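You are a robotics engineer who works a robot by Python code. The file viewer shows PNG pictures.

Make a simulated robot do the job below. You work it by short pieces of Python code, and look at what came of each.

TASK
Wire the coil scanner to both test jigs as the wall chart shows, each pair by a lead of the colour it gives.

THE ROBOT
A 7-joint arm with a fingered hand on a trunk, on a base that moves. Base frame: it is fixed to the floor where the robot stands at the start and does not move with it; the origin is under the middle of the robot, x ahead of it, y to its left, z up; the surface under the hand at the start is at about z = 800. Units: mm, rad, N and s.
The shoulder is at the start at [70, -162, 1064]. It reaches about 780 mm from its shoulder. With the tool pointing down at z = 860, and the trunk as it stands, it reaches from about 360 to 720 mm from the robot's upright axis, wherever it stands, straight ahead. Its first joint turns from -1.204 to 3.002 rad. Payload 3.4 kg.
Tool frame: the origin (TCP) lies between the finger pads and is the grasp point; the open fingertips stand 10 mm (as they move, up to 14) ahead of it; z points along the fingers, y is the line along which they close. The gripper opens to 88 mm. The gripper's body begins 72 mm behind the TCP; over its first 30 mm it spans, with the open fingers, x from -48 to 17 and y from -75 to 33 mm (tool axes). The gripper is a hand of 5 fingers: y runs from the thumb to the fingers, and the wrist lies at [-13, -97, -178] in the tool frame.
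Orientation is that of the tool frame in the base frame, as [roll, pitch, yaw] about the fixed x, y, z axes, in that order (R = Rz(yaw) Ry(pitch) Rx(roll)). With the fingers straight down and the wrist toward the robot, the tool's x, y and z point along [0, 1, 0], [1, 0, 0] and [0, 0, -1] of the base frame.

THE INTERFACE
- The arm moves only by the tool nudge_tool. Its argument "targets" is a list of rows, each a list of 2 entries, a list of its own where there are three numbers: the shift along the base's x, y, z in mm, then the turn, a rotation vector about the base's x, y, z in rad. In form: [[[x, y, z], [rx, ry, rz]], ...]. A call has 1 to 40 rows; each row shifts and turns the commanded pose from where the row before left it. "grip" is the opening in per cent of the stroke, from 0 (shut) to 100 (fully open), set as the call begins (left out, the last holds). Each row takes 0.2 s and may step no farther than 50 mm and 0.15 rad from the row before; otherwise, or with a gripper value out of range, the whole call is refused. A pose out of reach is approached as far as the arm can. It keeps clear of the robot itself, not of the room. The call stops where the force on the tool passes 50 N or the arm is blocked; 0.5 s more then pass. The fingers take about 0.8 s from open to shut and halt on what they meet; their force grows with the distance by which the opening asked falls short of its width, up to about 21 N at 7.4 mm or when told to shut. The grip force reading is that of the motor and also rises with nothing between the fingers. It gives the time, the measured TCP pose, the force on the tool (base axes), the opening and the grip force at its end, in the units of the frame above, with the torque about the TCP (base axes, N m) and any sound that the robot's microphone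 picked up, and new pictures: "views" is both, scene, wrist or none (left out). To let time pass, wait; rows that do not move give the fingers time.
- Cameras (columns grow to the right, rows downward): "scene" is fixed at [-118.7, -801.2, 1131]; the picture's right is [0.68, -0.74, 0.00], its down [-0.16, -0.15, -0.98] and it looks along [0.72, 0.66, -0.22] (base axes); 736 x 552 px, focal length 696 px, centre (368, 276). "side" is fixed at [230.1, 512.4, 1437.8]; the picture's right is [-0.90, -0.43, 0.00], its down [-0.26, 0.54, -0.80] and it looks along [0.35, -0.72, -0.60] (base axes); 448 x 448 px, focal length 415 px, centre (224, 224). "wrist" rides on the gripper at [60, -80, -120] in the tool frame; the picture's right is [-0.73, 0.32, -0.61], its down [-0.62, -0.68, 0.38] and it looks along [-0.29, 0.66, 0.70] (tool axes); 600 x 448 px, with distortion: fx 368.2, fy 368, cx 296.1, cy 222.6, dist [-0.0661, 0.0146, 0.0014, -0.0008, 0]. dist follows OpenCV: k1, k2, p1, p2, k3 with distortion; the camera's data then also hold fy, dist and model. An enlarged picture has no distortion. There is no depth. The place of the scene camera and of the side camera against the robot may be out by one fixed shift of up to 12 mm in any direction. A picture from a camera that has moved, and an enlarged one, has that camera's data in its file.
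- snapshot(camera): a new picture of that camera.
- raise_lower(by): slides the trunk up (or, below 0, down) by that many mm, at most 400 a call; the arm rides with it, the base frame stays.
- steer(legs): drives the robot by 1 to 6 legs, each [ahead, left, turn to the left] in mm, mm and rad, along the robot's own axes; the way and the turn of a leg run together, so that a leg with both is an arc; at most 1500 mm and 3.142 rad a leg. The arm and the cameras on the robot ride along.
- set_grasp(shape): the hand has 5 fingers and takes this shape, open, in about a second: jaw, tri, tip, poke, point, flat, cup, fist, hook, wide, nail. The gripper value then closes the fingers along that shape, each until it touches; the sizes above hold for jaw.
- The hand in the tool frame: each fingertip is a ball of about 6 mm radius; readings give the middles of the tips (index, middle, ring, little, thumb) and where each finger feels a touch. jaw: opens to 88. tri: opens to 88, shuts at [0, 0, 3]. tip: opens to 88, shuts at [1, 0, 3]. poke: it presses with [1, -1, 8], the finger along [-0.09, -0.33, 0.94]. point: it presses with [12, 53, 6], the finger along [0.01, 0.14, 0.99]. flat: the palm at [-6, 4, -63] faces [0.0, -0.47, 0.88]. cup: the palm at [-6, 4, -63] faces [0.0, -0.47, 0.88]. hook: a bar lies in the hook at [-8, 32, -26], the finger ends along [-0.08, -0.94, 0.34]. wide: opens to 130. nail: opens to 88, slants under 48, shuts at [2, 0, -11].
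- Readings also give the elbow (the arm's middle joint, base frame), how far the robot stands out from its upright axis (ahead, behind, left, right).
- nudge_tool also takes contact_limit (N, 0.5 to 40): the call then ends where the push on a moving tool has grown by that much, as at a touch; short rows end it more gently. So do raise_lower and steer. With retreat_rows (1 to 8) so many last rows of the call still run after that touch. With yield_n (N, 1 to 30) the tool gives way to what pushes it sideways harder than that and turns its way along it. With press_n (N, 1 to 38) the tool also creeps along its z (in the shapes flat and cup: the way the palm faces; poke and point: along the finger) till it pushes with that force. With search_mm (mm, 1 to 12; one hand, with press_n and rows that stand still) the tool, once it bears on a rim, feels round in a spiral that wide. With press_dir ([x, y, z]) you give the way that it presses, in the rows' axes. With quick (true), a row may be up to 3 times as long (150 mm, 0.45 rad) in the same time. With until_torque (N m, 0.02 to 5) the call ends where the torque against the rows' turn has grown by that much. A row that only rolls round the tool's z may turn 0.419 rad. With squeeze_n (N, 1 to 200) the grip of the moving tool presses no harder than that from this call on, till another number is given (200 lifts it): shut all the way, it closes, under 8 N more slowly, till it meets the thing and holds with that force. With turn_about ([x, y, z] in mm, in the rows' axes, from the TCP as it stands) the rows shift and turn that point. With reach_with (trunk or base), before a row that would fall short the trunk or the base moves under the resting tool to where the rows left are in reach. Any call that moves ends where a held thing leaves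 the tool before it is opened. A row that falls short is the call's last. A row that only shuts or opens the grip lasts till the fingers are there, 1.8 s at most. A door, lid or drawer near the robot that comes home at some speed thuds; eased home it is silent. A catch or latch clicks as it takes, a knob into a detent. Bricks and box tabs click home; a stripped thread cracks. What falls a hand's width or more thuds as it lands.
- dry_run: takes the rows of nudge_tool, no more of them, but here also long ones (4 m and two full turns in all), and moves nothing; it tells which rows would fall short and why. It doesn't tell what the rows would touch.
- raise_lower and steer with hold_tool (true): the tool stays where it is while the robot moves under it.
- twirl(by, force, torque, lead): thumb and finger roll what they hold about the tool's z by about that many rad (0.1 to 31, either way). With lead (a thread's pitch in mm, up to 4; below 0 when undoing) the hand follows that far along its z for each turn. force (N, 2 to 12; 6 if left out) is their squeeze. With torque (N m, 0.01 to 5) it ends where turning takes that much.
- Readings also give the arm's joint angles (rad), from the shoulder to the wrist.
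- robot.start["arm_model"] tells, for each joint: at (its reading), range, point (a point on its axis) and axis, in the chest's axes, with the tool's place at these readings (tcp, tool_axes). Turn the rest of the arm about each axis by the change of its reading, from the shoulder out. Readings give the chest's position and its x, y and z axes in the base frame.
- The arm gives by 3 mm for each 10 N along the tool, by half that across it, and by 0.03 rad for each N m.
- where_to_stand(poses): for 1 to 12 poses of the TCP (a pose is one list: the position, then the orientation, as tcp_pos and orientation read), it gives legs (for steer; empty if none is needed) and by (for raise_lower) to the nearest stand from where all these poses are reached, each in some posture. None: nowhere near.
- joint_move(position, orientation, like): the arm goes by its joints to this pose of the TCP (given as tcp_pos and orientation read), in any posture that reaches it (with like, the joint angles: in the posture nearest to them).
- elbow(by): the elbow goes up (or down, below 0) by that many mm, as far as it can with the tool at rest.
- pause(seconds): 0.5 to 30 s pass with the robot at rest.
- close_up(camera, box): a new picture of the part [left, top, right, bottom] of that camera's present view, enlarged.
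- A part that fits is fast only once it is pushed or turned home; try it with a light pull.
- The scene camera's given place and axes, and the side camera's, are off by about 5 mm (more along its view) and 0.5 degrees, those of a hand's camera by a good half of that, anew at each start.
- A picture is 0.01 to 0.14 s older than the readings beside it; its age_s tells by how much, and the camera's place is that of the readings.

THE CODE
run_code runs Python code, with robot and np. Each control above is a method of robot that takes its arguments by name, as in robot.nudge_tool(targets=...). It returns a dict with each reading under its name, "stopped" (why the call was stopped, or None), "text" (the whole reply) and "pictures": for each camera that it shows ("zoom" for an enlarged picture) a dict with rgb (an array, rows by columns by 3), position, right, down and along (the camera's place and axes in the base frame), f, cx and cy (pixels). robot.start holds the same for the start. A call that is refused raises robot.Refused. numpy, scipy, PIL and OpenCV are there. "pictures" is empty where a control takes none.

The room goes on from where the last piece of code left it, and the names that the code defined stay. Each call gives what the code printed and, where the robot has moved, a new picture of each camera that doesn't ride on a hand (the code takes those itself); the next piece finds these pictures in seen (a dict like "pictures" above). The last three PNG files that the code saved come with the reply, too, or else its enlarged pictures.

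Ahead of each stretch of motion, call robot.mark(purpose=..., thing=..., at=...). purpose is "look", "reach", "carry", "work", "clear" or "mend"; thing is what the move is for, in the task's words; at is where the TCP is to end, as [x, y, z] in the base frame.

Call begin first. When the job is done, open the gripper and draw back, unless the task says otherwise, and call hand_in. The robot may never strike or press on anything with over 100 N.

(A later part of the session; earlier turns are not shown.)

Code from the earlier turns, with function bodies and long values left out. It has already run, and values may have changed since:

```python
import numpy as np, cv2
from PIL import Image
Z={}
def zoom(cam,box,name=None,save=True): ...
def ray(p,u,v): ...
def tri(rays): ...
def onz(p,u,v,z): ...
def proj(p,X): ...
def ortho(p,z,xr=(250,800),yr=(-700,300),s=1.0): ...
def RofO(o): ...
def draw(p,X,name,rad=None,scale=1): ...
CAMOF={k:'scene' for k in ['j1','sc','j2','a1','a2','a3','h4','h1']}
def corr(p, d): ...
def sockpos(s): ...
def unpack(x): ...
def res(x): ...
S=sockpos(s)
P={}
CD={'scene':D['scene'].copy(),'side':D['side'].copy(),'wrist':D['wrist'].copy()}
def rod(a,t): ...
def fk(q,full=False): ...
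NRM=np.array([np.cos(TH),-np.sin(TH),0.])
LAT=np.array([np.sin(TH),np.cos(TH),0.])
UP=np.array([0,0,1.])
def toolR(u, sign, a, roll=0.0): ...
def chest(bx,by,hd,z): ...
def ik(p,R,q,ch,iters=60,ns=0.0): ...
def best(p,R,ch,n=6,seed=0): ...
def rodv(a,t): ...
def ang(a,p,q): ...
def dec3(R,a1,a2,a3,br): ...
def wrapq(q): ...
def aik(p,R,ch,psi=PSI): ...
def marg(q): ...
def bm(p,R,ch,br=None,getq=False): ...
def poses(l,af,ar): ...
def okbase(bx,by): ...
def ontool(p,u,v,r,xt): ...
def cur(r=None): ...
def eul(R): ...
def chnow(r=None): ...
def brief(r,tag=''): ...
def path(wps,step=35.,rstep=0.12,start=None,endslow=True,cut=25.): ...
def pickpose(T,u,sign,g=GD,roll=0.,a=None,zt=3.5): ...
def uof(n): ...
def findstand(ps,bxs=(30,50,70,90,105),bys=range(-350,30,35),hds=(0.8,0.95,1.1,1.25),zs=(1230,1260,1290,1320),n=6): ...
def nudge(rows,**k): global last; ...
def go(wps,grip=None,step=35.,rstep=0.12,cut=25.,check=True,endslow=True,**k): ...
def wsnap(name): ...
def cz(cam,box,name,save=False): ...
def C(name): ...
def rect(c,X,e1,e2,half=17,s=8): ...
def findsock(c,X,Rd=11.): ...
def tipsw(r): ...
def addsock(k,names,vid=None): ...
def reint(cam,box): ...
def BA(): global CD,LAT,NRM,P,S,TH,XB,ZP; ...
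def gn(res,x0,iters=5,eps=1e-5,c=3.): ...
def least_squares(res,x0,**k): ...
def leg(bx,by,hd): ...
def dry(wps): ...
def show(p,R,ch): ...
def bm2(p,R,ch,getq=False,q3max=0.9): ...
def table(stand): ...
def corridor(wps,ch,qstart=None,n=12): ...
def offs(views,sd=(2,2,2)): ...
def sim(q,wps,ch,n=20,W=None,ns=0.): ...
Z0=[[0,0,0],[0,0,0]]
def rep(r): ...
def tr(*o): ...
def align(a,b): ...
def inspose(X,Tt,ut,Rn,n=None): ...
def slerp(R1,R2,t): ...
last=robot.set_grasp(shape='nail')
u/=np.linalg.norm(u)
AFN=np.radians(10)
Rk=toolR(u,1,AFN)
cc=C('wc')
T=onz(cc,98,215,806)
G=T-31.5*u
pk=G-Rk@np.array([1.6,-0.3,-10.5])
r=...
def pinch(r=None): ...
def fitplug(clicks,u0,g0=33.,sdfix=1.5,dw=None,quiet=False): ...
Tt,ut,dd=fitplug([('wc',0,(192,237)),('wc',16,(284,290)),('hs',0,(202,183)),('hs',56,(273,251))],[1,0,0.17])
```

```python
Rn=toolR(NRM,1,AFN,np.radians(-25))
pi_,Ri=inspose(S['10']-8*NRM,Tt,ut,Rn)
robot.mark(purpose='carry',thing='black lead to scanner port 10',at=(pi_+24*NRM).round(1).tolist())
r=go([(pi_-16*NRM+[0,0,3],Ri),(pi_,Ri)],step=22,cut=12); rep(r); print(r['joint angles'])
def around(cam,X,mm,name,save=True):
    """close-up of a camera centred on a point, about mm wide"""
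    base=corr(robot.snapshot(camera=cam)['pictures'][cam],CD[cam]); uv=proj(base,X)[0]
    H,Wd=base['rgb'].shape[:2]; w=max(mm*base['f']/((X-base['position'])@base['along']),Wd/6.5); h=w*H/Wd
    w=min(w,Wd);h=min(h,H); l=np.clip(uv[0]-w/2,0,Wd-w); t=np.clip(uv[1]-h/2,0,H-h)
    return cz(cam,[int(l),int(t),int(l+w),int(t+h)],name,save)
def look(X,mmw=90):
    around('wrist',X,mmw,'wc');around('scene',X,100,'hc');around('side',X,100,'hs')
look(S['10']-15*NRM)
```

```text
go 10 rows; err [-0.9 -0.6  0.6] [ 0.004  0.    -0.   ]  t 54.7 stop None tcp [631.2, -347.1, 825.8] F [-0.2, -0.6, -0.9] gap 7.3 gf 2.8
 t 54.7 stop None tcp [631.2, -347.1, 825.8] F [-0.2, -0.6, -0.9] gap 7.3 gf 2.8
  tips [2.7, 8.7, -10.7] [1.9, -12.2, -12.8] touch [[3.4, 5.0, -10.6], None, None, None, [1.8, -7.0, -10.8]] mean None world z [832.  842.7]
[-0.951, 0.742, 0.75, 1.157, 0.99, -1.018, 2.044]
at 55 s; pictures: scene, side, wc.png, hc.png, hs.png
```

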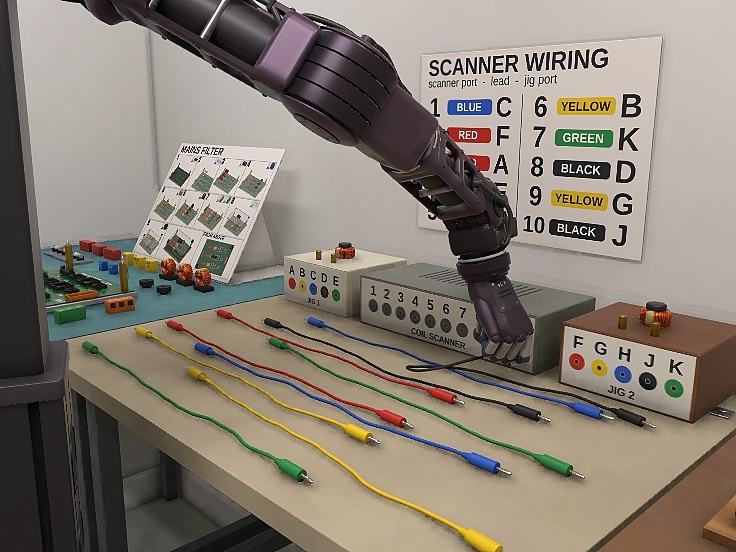

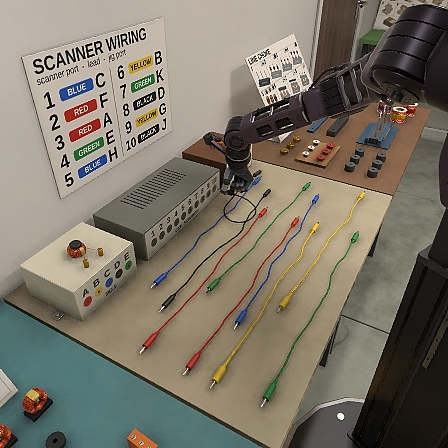

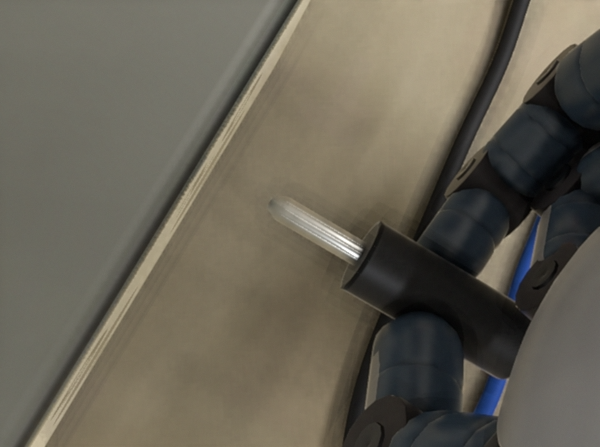

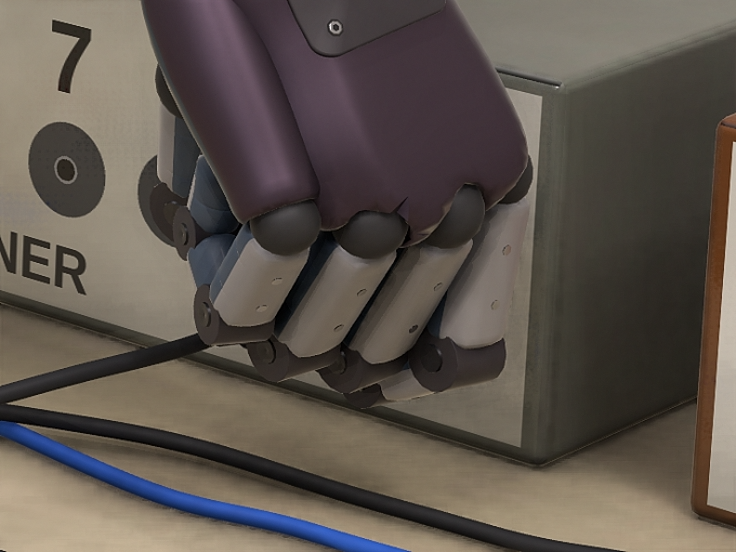

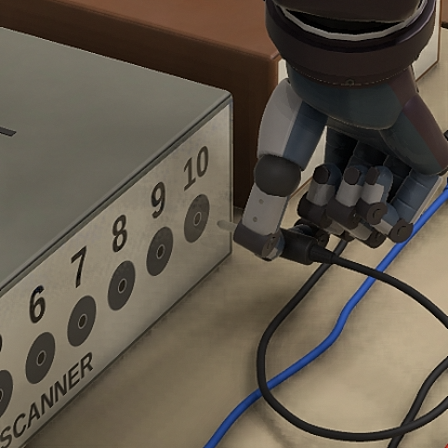

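```python
Z['wc_pin']=Z['wc'];CAMOF['wc_pin']='wrist'
pw=wsnap('wfull');CAMOF['wfull']='wrist'
cz('side',[200,165,262,227],'hs',True)
Xc,e=tr(('hc',(560,86)),('hs',(196,94)))
print(Xc,e)
```

```text
[ 652.721 -385.975  873.244] [13.7 13.7]
at 55 s; pictures: wfull.png, hs.png
```

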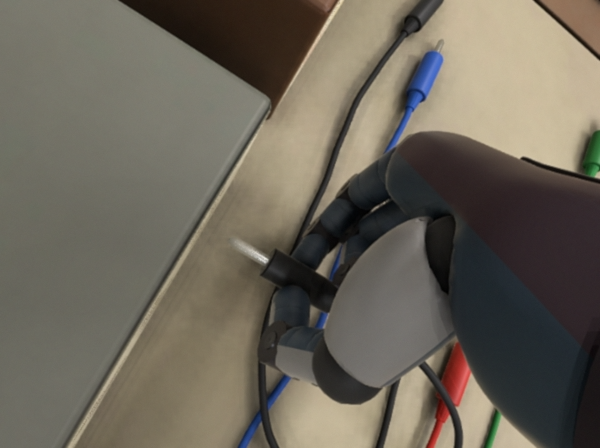

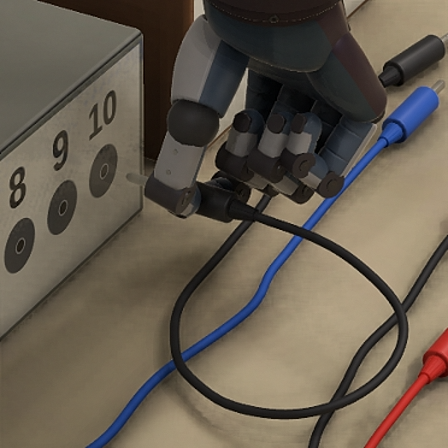

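```python
Xc=S['10']-30*LAT;Xc[2]=880
print(proj(C('hc'),Xc),proj(C('hs'),Xc),proj(C('wfull'),Xc),proj(C('hs'),S['10']))
print('panel edge in wc',proj(C('wc_pin'),[S['10']+UP*44,S['10']+UP*44+LAT*15,S['10']-UP*36,S['10']-UP*36+LAT*30]))
Tt,ut,dd=fitplug([('wc_pin',0,(269,205)),('wc_pin',16,(361,257)),('hs',0,(127,176)),('hs',56,(264,215))],ut)
p,R=cur()
def rel(X,so): d=X-S[so]; return np.array([d@NRM,d@LAT,d[2]]).round(2)
print(rel(p+R@Tt,'10'),rel(p+R@Tt+dd,'10'),'axis',(R@ut)@LAT,(R@ut)[2])
draw(C('wfull'),[Xc,Xc+LAT*20,Xc+LAT*40,Xc+NRM*20,Xc+NRM*40,S['F']+LAT*22.5+UP*44],'w')
```

```text
[[553.318  90.139]] [[142.68   36.316]] [[275.361 111.811]] [[103.331 170.886]]
panel edge in wc [[245.004 119.736]
 [167.722 248.009]
 [204.411 198.315]
 [117.955 342.384]]
tip [33.4 -3.8 -5. ] axis [ 0.978 -0.086  0.189] g 31.4 reading off [-1.9 -0.8  0.4] sd [0.27 0.62 0.8  0.02 0.02] res [ 0.1  1.2  0.  -1.3  1.2 -0.  -2.1  0.1] world axis [ 0.999 -0.035  0.012]
[-9.16  0.5   0.5 ] [-10.97  -0.4    0.92] axis 0.03087932158015927 0.011898233785987818
at 55 s; pictures: w.png
```

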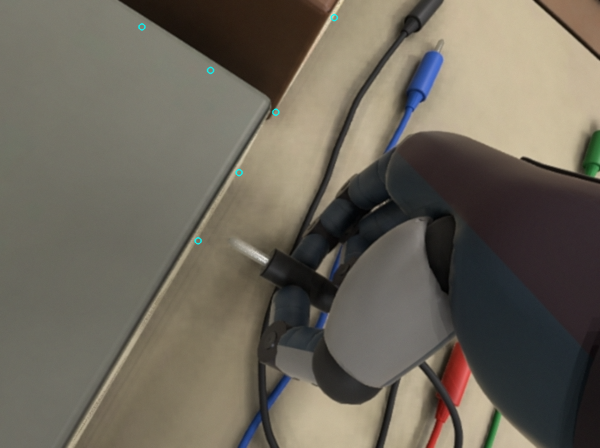

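```python
robot.mark(purpose='work',thing='black lead into scanner port 10',at=(p+27*NRM).round(1).tolist())
def rowsv(vs): return [[np.round(v,3).tolist(),[0,0,0]] for v in vs]
DEP0=(p+11*NRM)@NRM   # reading of the TCP along the axis when the tip is at the face
r=nudge(rowsv([NRM*4+0.4*LAT-0.8*UP,NRM*4]+[NRM*2.5]*6),contact_limit=2.5); rep(r); print('depth',cur()[0]@NRM-DEP0); print(r['text'][-300:])
look(S['10']-15*NRM)
```

```text
t 56.6 stop stopped in row 7: the force on the tool changed by as much as was asked; the commanded pose now lies on the row's line, as far along as the tool got tcp [648.2, -348.7, 825.2] F [0.0, 0.0, -0.9] gap 7.3 gf 3.6
  tips [2.7, 8.7, -10.7] [1.9, -12.2, -12.8] touch [[1.7, 5.0, -10.1], None, None, None, [1.7, -7.2, -10.9]] mean None world z [831.4 842.1]
depth 6.068362190733296
0, 261.0, 261.0, 693.0]
chest position: [63.9, -73.7, 1297.5]
chest axes: [[0.4526, 0.8917, 0.0011], [-0.8917, 0.4526, 0.0026], [0.0018, -0.0022, 1.0]]
stopped in row 7: the force on the tool changed by as much as was asked; the commanded pose now lies on the row's line, as far along as the tool got
at 57 s; pictures: scene, side, wc.png, hc.png, hs.png
```

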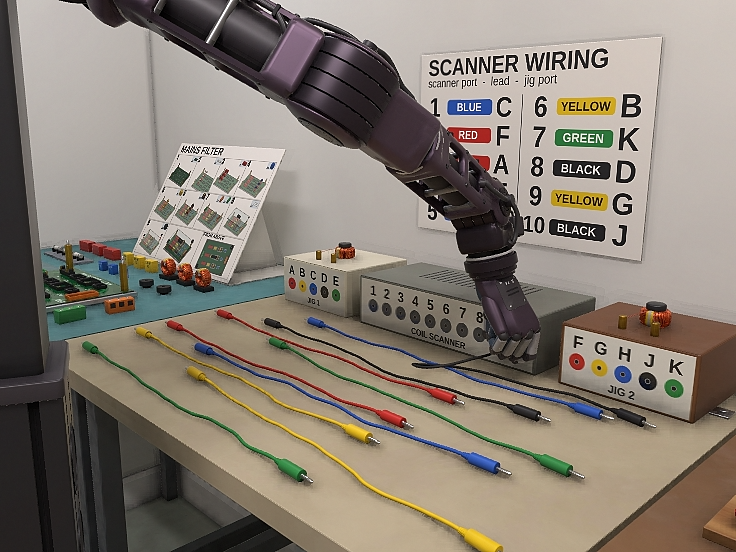

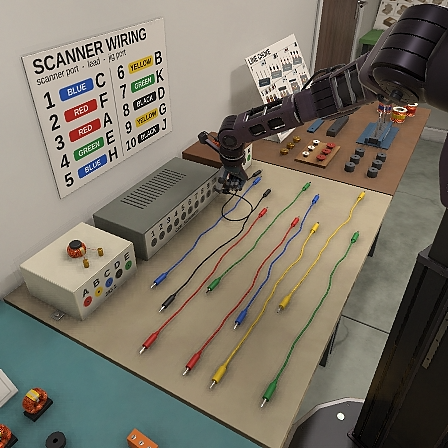

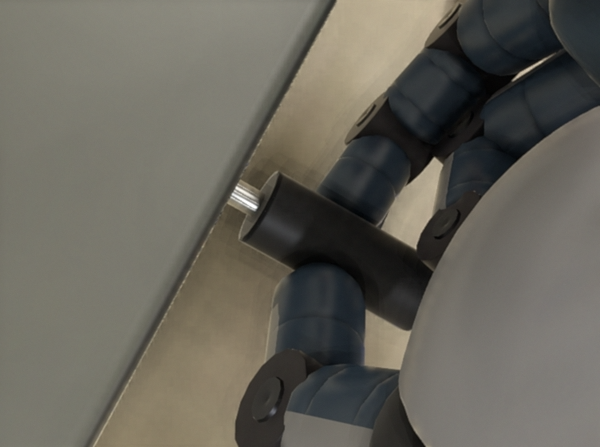

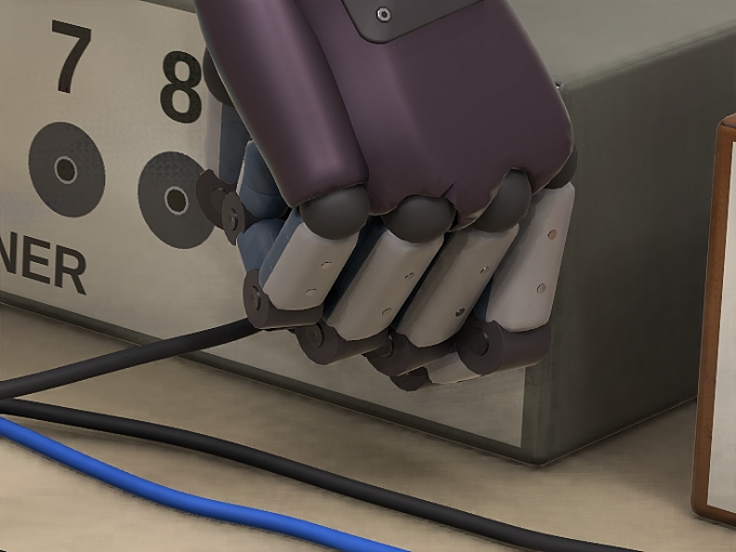

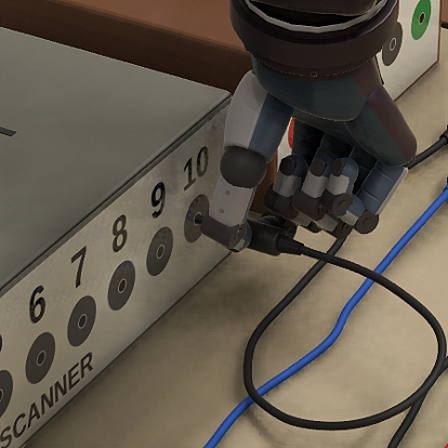

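```python
def dep(): return round(cur()[0]@NRM-DEP0,1)
r=nudge([Z0,Z0],grip=0,squeeze_n=15); rep(r); print(dep())
for i in range(2):
    r=nudge(rowsv([NRM*2.5]*2),contact_limit=14); rep(r); print(dep(),[l for l in r['text'].split('\n') if 'sound' in l or 'click' in l])
    if r['stopped']: break
look(S['10']-15*NRM)
```

```text
t 57.4 stop None tcp [648.1, -348.7, 825.2] F [-1.4, 0.5, -0.2] gap 6.6 gf 7.7
  tips [3.2, 8.6, -9.6] [1.2, -10.9, -12.5] touch [[3.0, 4.6, -11.6], None, None, None, [1.9, -7.0, -10.7]] mean [-0.43, 0.11, -0.02] world z [830.6 841.2]
6.0
 t 58.4 stop None tcp [651.9, -348.7, 825.3] F [-2.2, -0.1, 0.0] gap 6.3 gf 15.1
  tips [4.6, 7.8, -10.5] [1.2, -10.9, -12.5] touch [[3.0, 5.3, -11.2], None, None, None, [2.1, -6.9, -12.6]] mean None world z [832.  841.3]
9.8 []
 t 59.1 stop None tcp [654.0, -349.5, 824.1] F [-9.2, 1.9, -0.9] gap 5.8 gf 15.0
  tips [4.8, 7.7, -9.6] [1.1, -10.8, -11.2] touch [[4.0, 4.4, -11.0], None, None, None, [2.4, -6.4, -12.4]] mean None world z [830.1 838.9]
11.9 []
at 59 s; pictures: scene, side, wc.png, hc.png, hs.png
```

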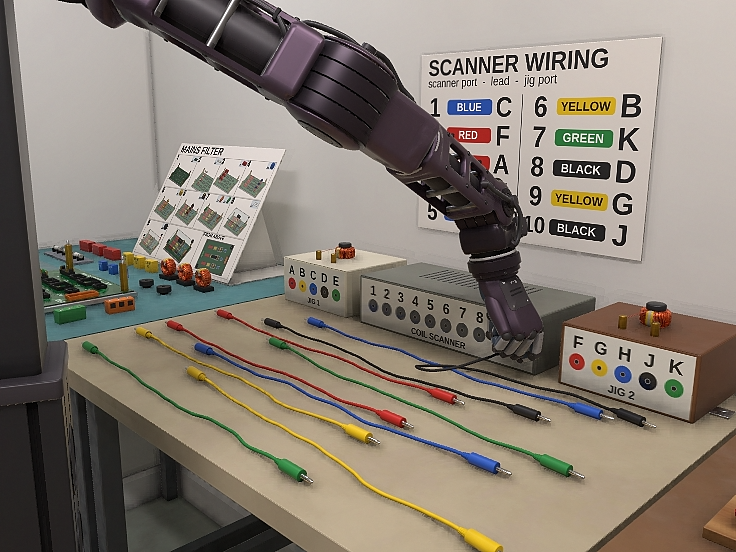

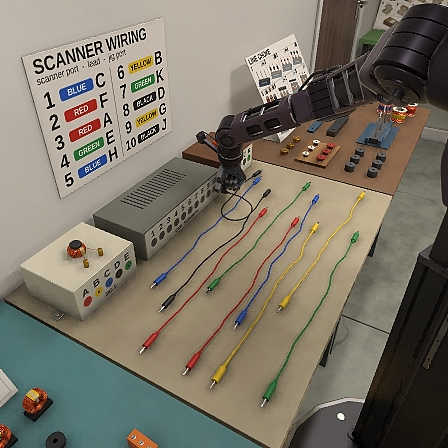

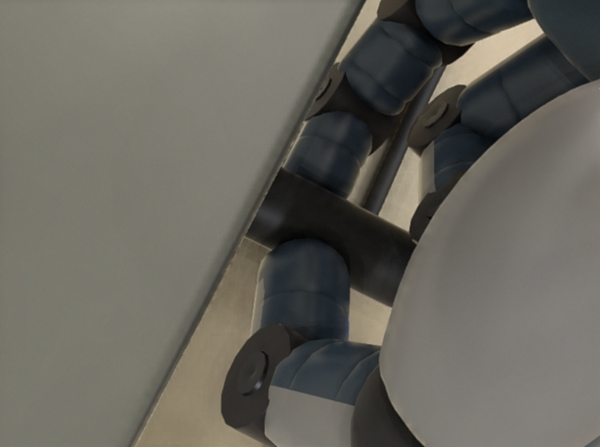

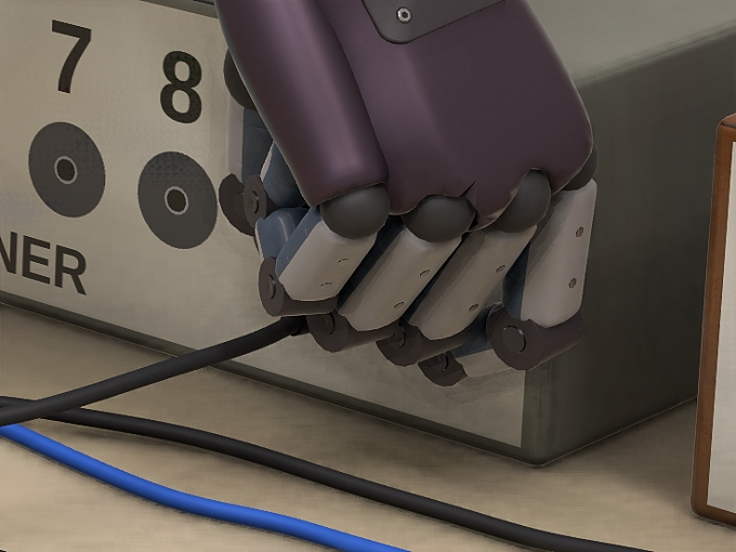

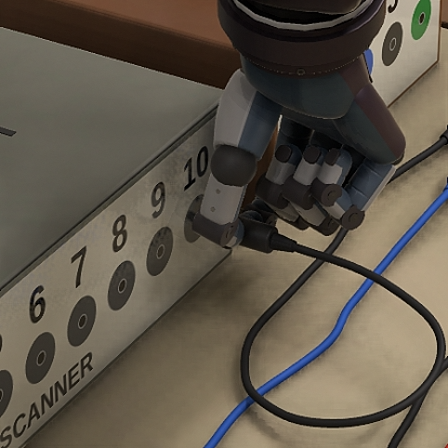

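```python
print(last['text'])
around('side',S['10']-25*NRM,150,'hs',False)
def axisdraw(k,so,ds=(0,30,40),name=None,sc=2):
    im=cv2.resize(Z[k]['rgb'],None,fx=sc,fy=sc,interpolation=cv2.INTER_CUBIC)
    for d_ in ds:
        a=np.linspace(0,2*np.pi,60); rr={0:6,30:6,40:2.6}.get(d_,2)
        X=S[so]-d_*NRM+rr*(np.cos(a)[:,None]*LAT+np.sin(a)[:,None]*UP)
        for uv in proj(C(k),X)[::3]*sc: cv2.circle(im,(int(uv[0]),int(uv[1])),1,(0,255,255),-1)
    if name: Image.fromarray(im).save(name+'.png')
    return im
axisdraw('hs','10',name='hs'); axisdraw('hc','10',name='hc',sc=1)
print(proj(C('hs'),[S['10']-d_*NRM for d_ in (0,30,40,44)]))
```

```text
time: 59.1
tcp_pos: [654.0, -349.5, 824.1]
orientation: [-2.698, -0.147, -0.2]
wrist_force: [-9.2, 1.9, -0.9]
ft_torque: [-0.01, -0.07, -0.08]
finger_gap: 5.8
gripper_force: 15.0
shape: nail
fingertips: [[4.8, 7.7, -9.6], [-6.6, -1.4, -50.4], [-20.7, -4.2, -55.6], [-30.4, -5.3, -59.0], [1.1, -10.8, -11.2]]
touch: [[4.0, 4.4, -11.0], -, -, -, [2.4, -6.4, -12.4]]
joint angles: [-0.859, 0.806, 0.719, 0.998, 1.021, -1.014, 1.963]
elbow: [384.4, -311.8, 1149.2]
joints allow a turn about the tool's z of: [0.524, -1.745]
trunk travel left (down, up): [-784.0, 156.0]
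robot x, y, heading: [60.1, -72.9, 1.098]
stands out: [261.0, 261.0, 261.0, 699.0]
chest position: [63.1, -72.2, 1298.4]
chest axes: [[0.4528, 0.8916, 0.0016], [-0.8916, 0.4528, 0.0009], [0.0001, -0.0018, 1.0]]
[[177.24  211.997]
 [238.75  230.888]
 [259.542 237.274]
 [267.9   239.84 ]]
at 59 s; pictures: hs.png, hc.png
```

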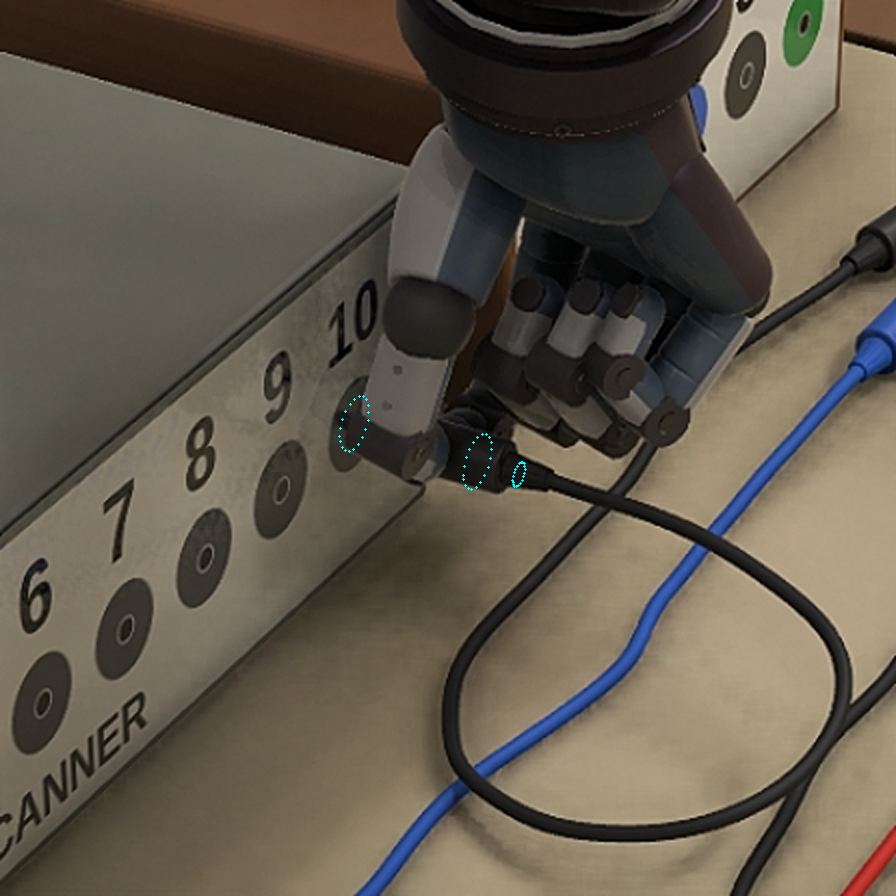

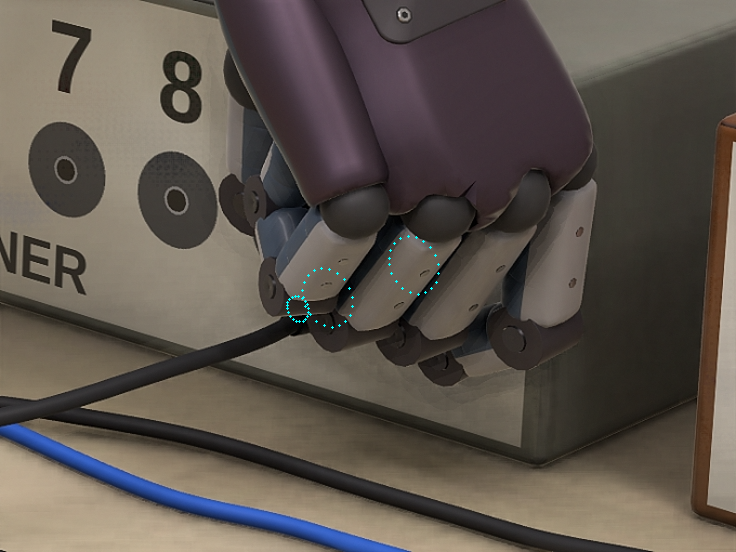

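```python
Z['hs_a']=Z['hs'];CAMOF['hs_a']='side'
X,e=tr(('hs',(274,241)),('hc',(288,327))); print(rel(X,'10'),e)
p,R=cur(); print('pinch',rel(p+R@pinch()+dd,'10'))
around('scene',S['10']-45*NRM,100,'hc',False); im=Z['hc']['rgb']; Image.fromarray(np.clip((im/255.)**0.6*255,0,255).astype(np.uint8)).save('hc.png')
im=Z['wc']['rgb']; Image.fromarray(np.clip((im/255.)**0.6*255,0,255).astype(np.uint8)).save('wc.png')
print(proj(C('wc'),[S['10']-dd-d_*NRM for d_ in (0,10,20,30,40)]))
```

```text
[-45.86  -2.15  -1.53] [0.3 0.3]
pinch [-19.07  -2.7   -0.44]
[[202.507 174.604]
 [259.796 206.501]
 [315.486 237.508]
 [369.643 267.662]
 [422.329 296.997]]
at 59 s; pictures: hc.png, wc.png
```

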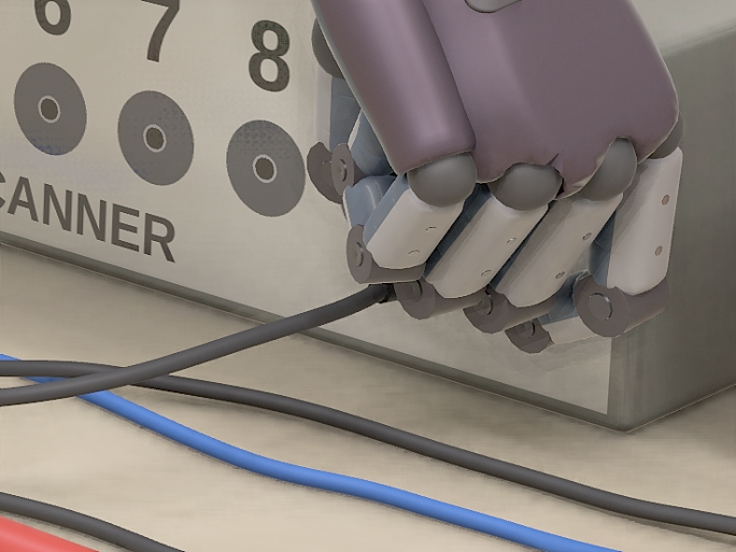

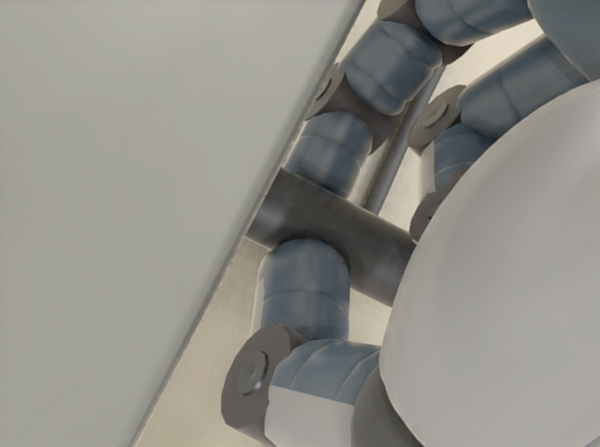

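```python
r=nudge(rowsv([NRM*1+1.5*LAT+0.9*UP,NRM*3,NRM*3]),contact_limit=12); rep(r); print(dep(),r['ft_torque'],[l for l in r['text'].split('\n') if 'sound' in l or 'click' in l])
around('side',S['10']-25*NRM,150,'hs',False);axisdraw('hs','10',name='hs'); around('scene',S['10']-35*NRM,100,'hc',False); axisdraw('hc','10',name='hc',sc=1)
around('wrist',S['10']-15*NRM,90,'wc')
```

```text
t 60.1 stop None tcp [660.4, -349.2, 824.4] F [-11.2, 0.8, -1.0] gap 6.0 gf 15.2
  tips [3.0, 8.3, -10.5] [1.1, -10.8, -11.2] touch [[2.8, 4.7, -10.9], None, None, None, [1.0, -6.9, -11.8]] mean None world z [830.7 839.2]
18.3 [-0.01, -0.1, -0.07] []
at 60 s; pictures: scene, side, hs.png, hc.png, wc.png
```

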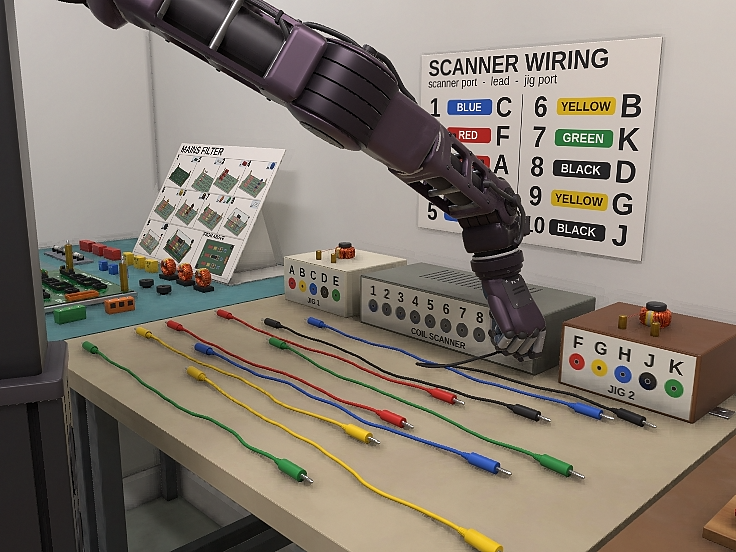

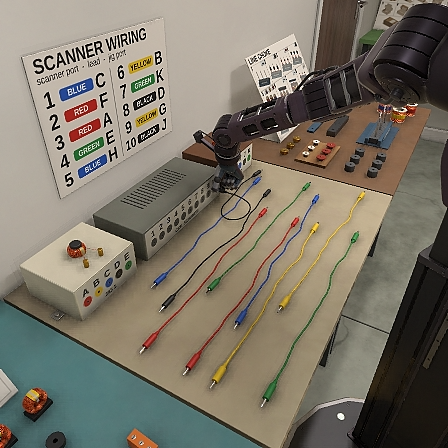

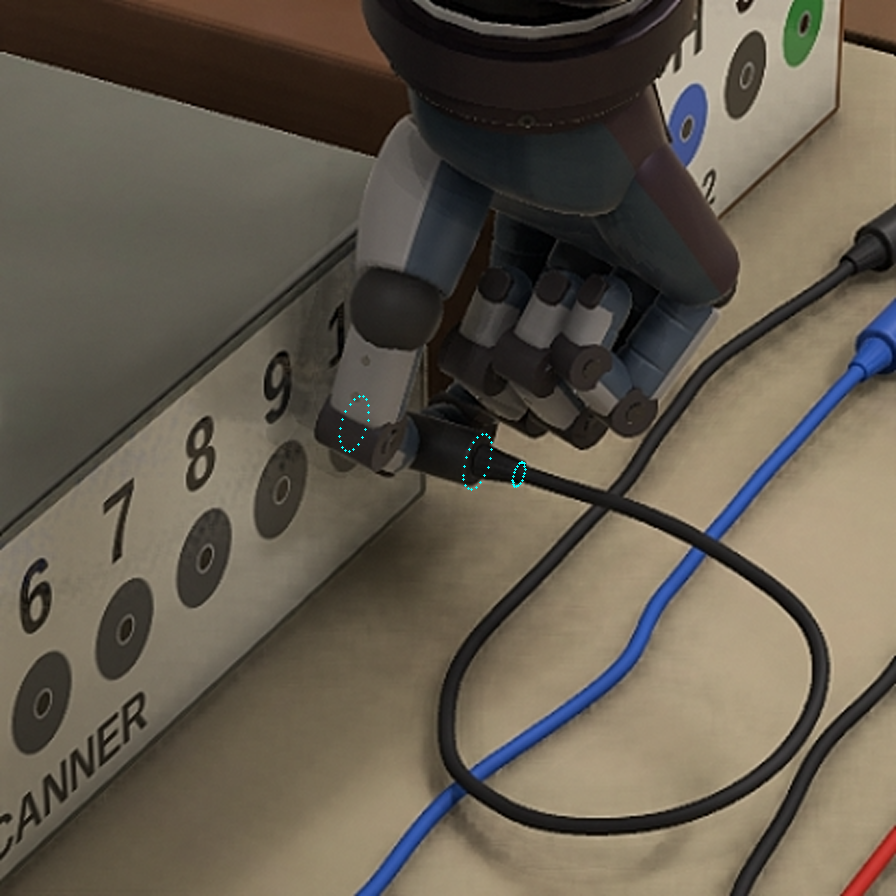

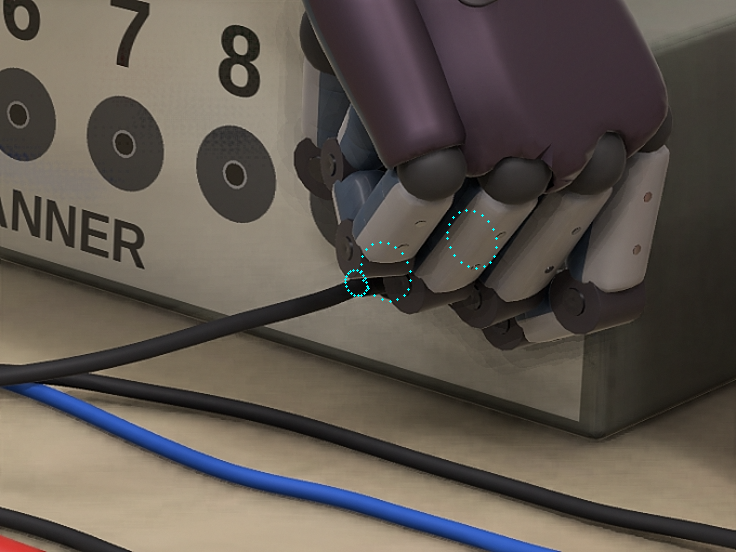

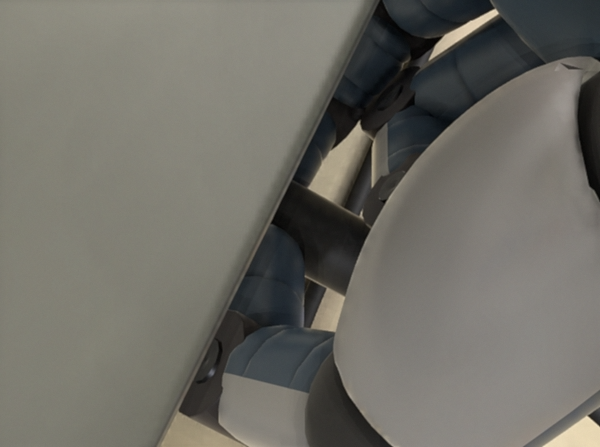

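```python
r=nudge(rowsv([-NRM*2,-NRM*1.2])+[Z0]*0); rep(r); print(dep())
if np.array(r['wrist_force'])@NRM<2:
    r=nudge(rowsv([-NRM*1.0])+[Z0,Z0]); rep(r); print(dep())
around('side',S['10']-25*NRM,150,'hs',False);axisdraw('hs','10',name='hs')
```

```text
t 60.7 stop None tcp [660.9, -349.3, 825.1] F [-8.3, -1.7, -1.6] gap 6.0 gf 15.0
  tips [3.0, 8.3, -10.5] [1.1, -10.8, -11.2] touch [[2.8, 5.3, -10.6], None, None, None, [1.9, -6.4, -11.9]] mean None world z [831.4 839.9]
18.8
 t 61.4 stop None tcp [660.4, -349.1, 825.3] F [-5.7, 0.2, -2.0] gap 5.7 gf 14.7
  tips [3.0, 8.3, -10.5] [2.0, -10.7, -11.4] touch [[3.1, 5.1, -10.2], None, None, None, [2.4, -6.8, -12.5]] mean [-6.18, -0.49, -1.89] world z [831.6 840.3]
18.3
at 61 s; pictures: scene, side, hs.png
```

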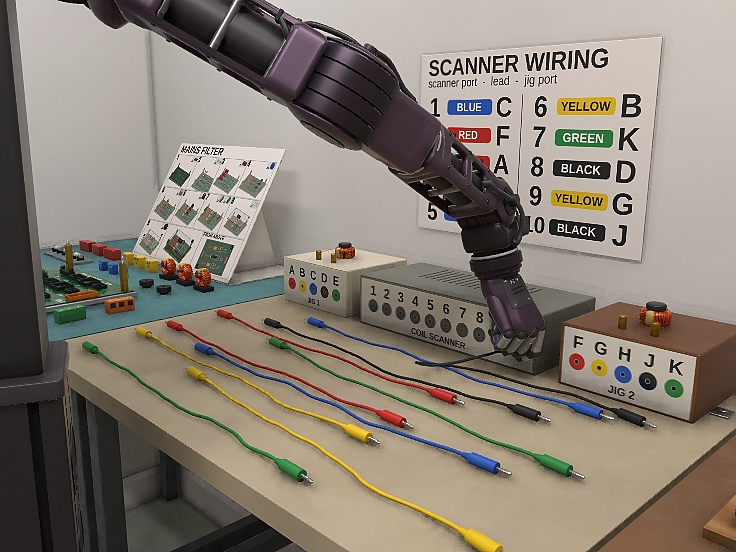

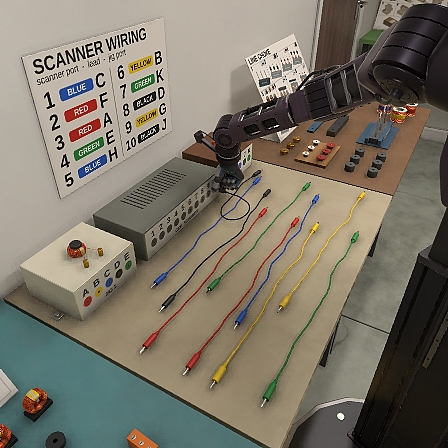

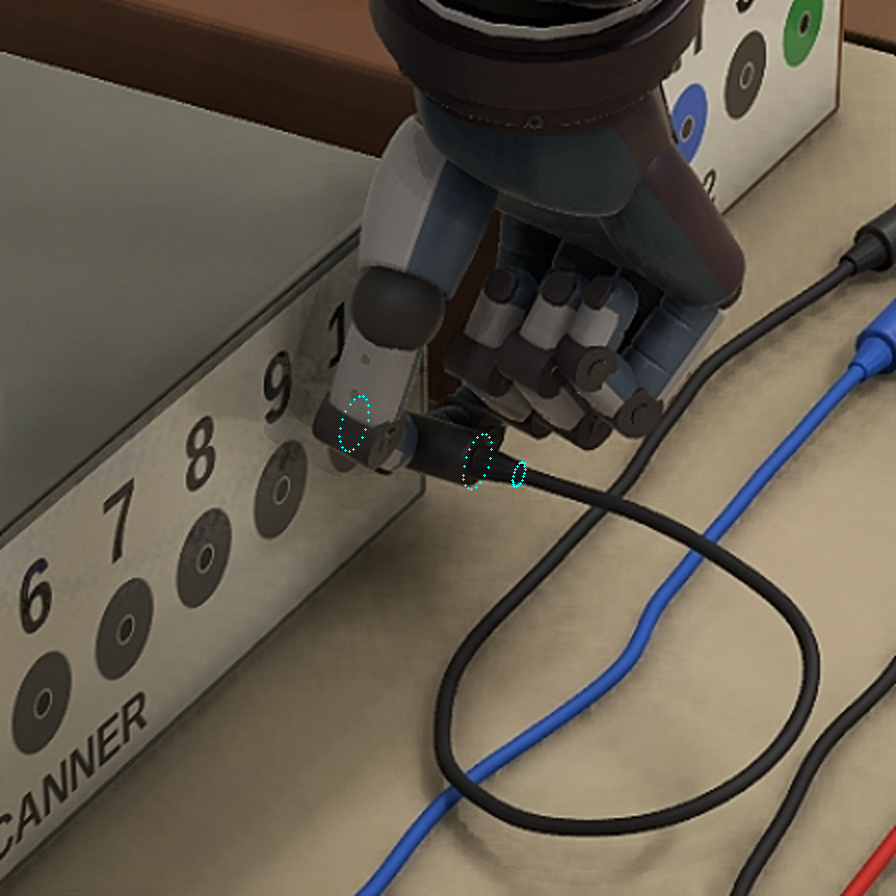

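```python
for i in range(3):
    f=np.array(last.get('mean force') or last['wrist_force'])@NRM
    if f>1.8: break
    r=nudge(rowsv([-NRM*min(3.5,(2.6-f)/1.6)])+[Z0,Z0]); rep(r); print(dep())
around('side',S['10']-25*NRM,150,'hs',False);axisdraw('hs','10',name='hs')
```

```text
t 62.1 stop None tcp [659.5, -349.2, 825.8] F [0.5, -1.5, -1.6] gap 5.7 gf 15.3
  tips [3.0, 8.3, -10.5] [2.7, -10.1, -11.9] touch [[3.3, 5.4, -9.8], None, None, None, [3.9, -6.8, -12.2]] mean [-0.3, -1.56, -2.12] world z [832.1 841.1]
17.4
 t 62.8 stop None tcp [656.4, -347.6, 824.3] F [3.1, -1.0, -0.9] gap 5.7 gf 15.3
  tips [3.0, 8.3, -10.5] [4.2, -11.2, -11.7] touch [[2.4, 4.9, -11.4], None, None, None, [4.3, -7.1, -12.1]] mean [2.95, -1.73, -1.2] world z [830.6 840.1]
14.2
at 63 s; pictures: scene, side, hs.png
```

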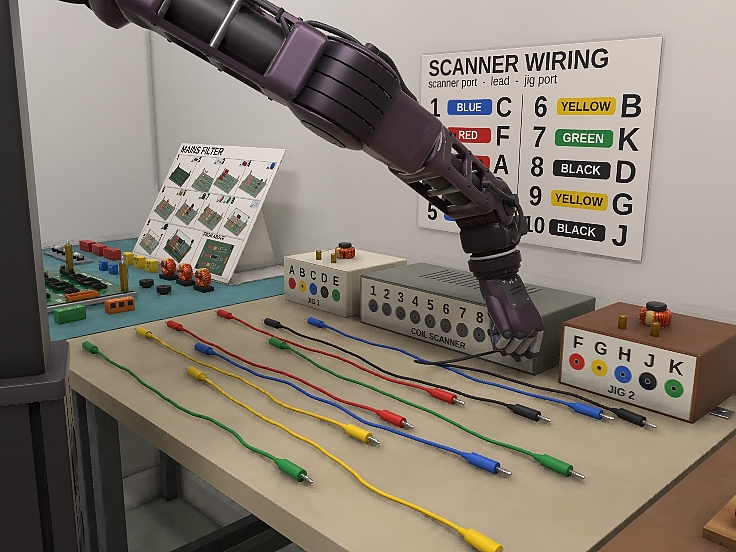

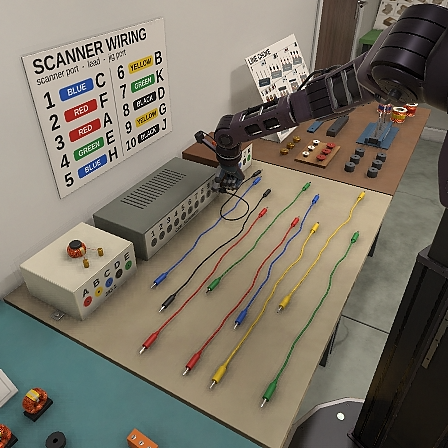

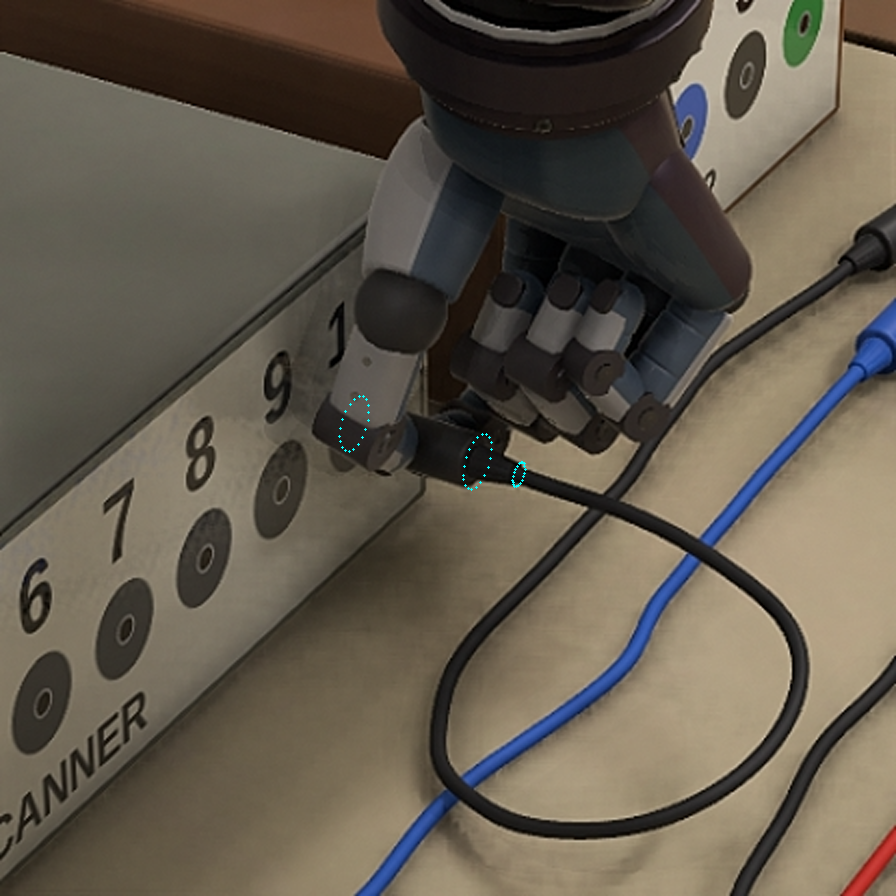

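```python
def plugviews(T,B,mm=110):
    X=(T+B)/2
    around('scene',X,mm,'hc',False);around('side',X,mm,'hs',False)
    for k in ('hc','hs'):
        print(k,proj(C(k),[T,B]).round(0).tolist()); draw(C(k),[T,B],k)
plugviews(*P['B1L'])
```

```text
hc [[302.0, 256.0], [447.0, 303.0]]
hs [[175.0, 279.0], [275.0, 176.0]]
at 63 s; pictures: hc.png, hs.png
```

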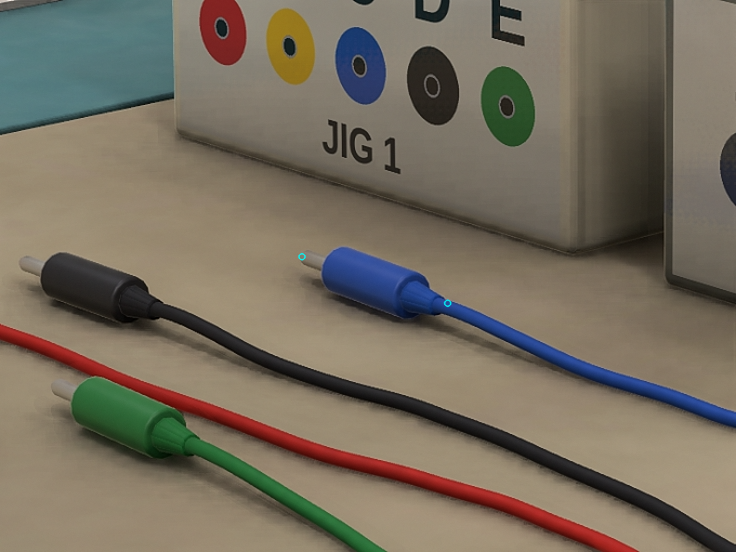

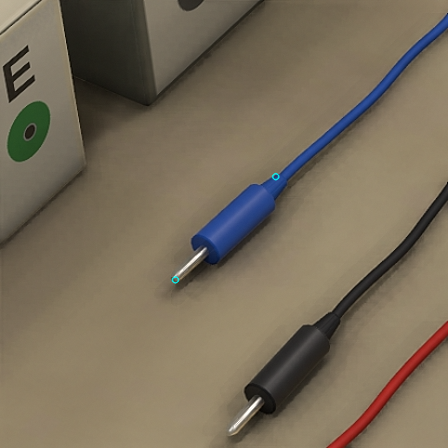

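```python
def setplug(n,tipo,tailo,flat=True):
    T,e=tr(*tipo);B,e2=tr(*tailo); print(n,T.round(1),e,B.round(1),e2,'len',np.linalg.norm(T-B).round(1)); P[n]=(T,B)
    return T,uof(n)
def flat(u): u=np.array(u,float);u[2]=0;return u/np.linalg.norm(u)
NT=np.array([2.0,-0.7,-11.2])   # middle between the nail tips at the picking width
def grasp_pose(T,u,sign,a,g,roll=0.,z=806.6):
    R=toolR(flat(u),sign,a,roll); G=T-g*flat(u); G[2]=z
    return G-R@NT,R
T,u=setplug('B1L',[('hc',(300,255)),('hs',(173,280))],[('hc',(444,305)),('hs',(280,179))])
pk,Rk=grasp_pose(T,u,1,AFN,38)
p,R=cur()
robot.mark(purpose='clear',thing='black lead in port 10',at=(p-R[:,2]*35).round(1).tolist())
r=nudge([Z0],grip=20); rep(r)
w=[(p-R[:,2]*40,R),(np.array([610,-200,895.]),slerp(R,Rk,0.55)),(pk+[0,0,55],Rk),(pk+[0,0,22],Rk)]
qs=sim(last['joint angles'],w,chnow());print(qs[::20].round(2),marg(qs).min())
robot.mark(purpose='reach',thing='blue lead, left plug',at=pk.round(1).tolist())
r=go(w,step=35,cut=30); print(r['joint angles'])
def wplug(T,u,mm=100):
    around('wrist',T-28*u,mm,'wc',False); draw(C('wc'),[T,T-16*u,T-46*u,T-56*u],'wc'); print(proj(C('wc'),[T,T-16*u,T-46*u,T-56*u]).round(0).tolist())
wplug(T,u); around('scene',S['10']-25*NRM,100,'hc',False); axisdraw('hc','10',name='hc',sc=1)
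```

```text
B1L [633.8  18.9 806.7] [0.1 0.1] [628.9 -37.8 806.1] [0.3 0.3] len 57.0
 t 64.2 stop None tcp [656.4, -348.0, 826.6] F [0.2, -1.1, -1.4] gap 17.3 gf 0.1
  tips [1.8, 14.8, -9.3] [2.1, -15.6, -11.7] touch None mean [1.11, -0.39, -0.35] world z [828.9 844. ]
[[-0.87  0.8   0.73  1.02  1.01 -1.02  1.97]
 [-1.02  0.78  0.85  1.15  1.05 -1.07  1.98]
 [-1.2   0.75  0.72  1.92  0.51 -1.02  2.02]
 [-0.63  1.04  0.05  1.8   0.18 -0.96  1.84]
 [-0.53  0.97 -0.04  1.68  0.12 -0.9   1.82]] -0.047230060655084616
go 18 rows; err [ 1.1  0.7 -0. ] [-0.002  0.002 -0.002]  t 68.2 stop None tcp [632.3, -18.3, 817.2] F [-0.1, 0.1, -0.1] gap 18.0 gf 0.0
[-0.501, 0.74, 0.18, 1.679, 0.124, -0.932, 1.492]
[[162.0, 133.0], [244.0, 185.0], [389.0, 277.0], [435.0, 306.0]]
at 68 s; pictures: scene, side, wc.png, hc.png
```

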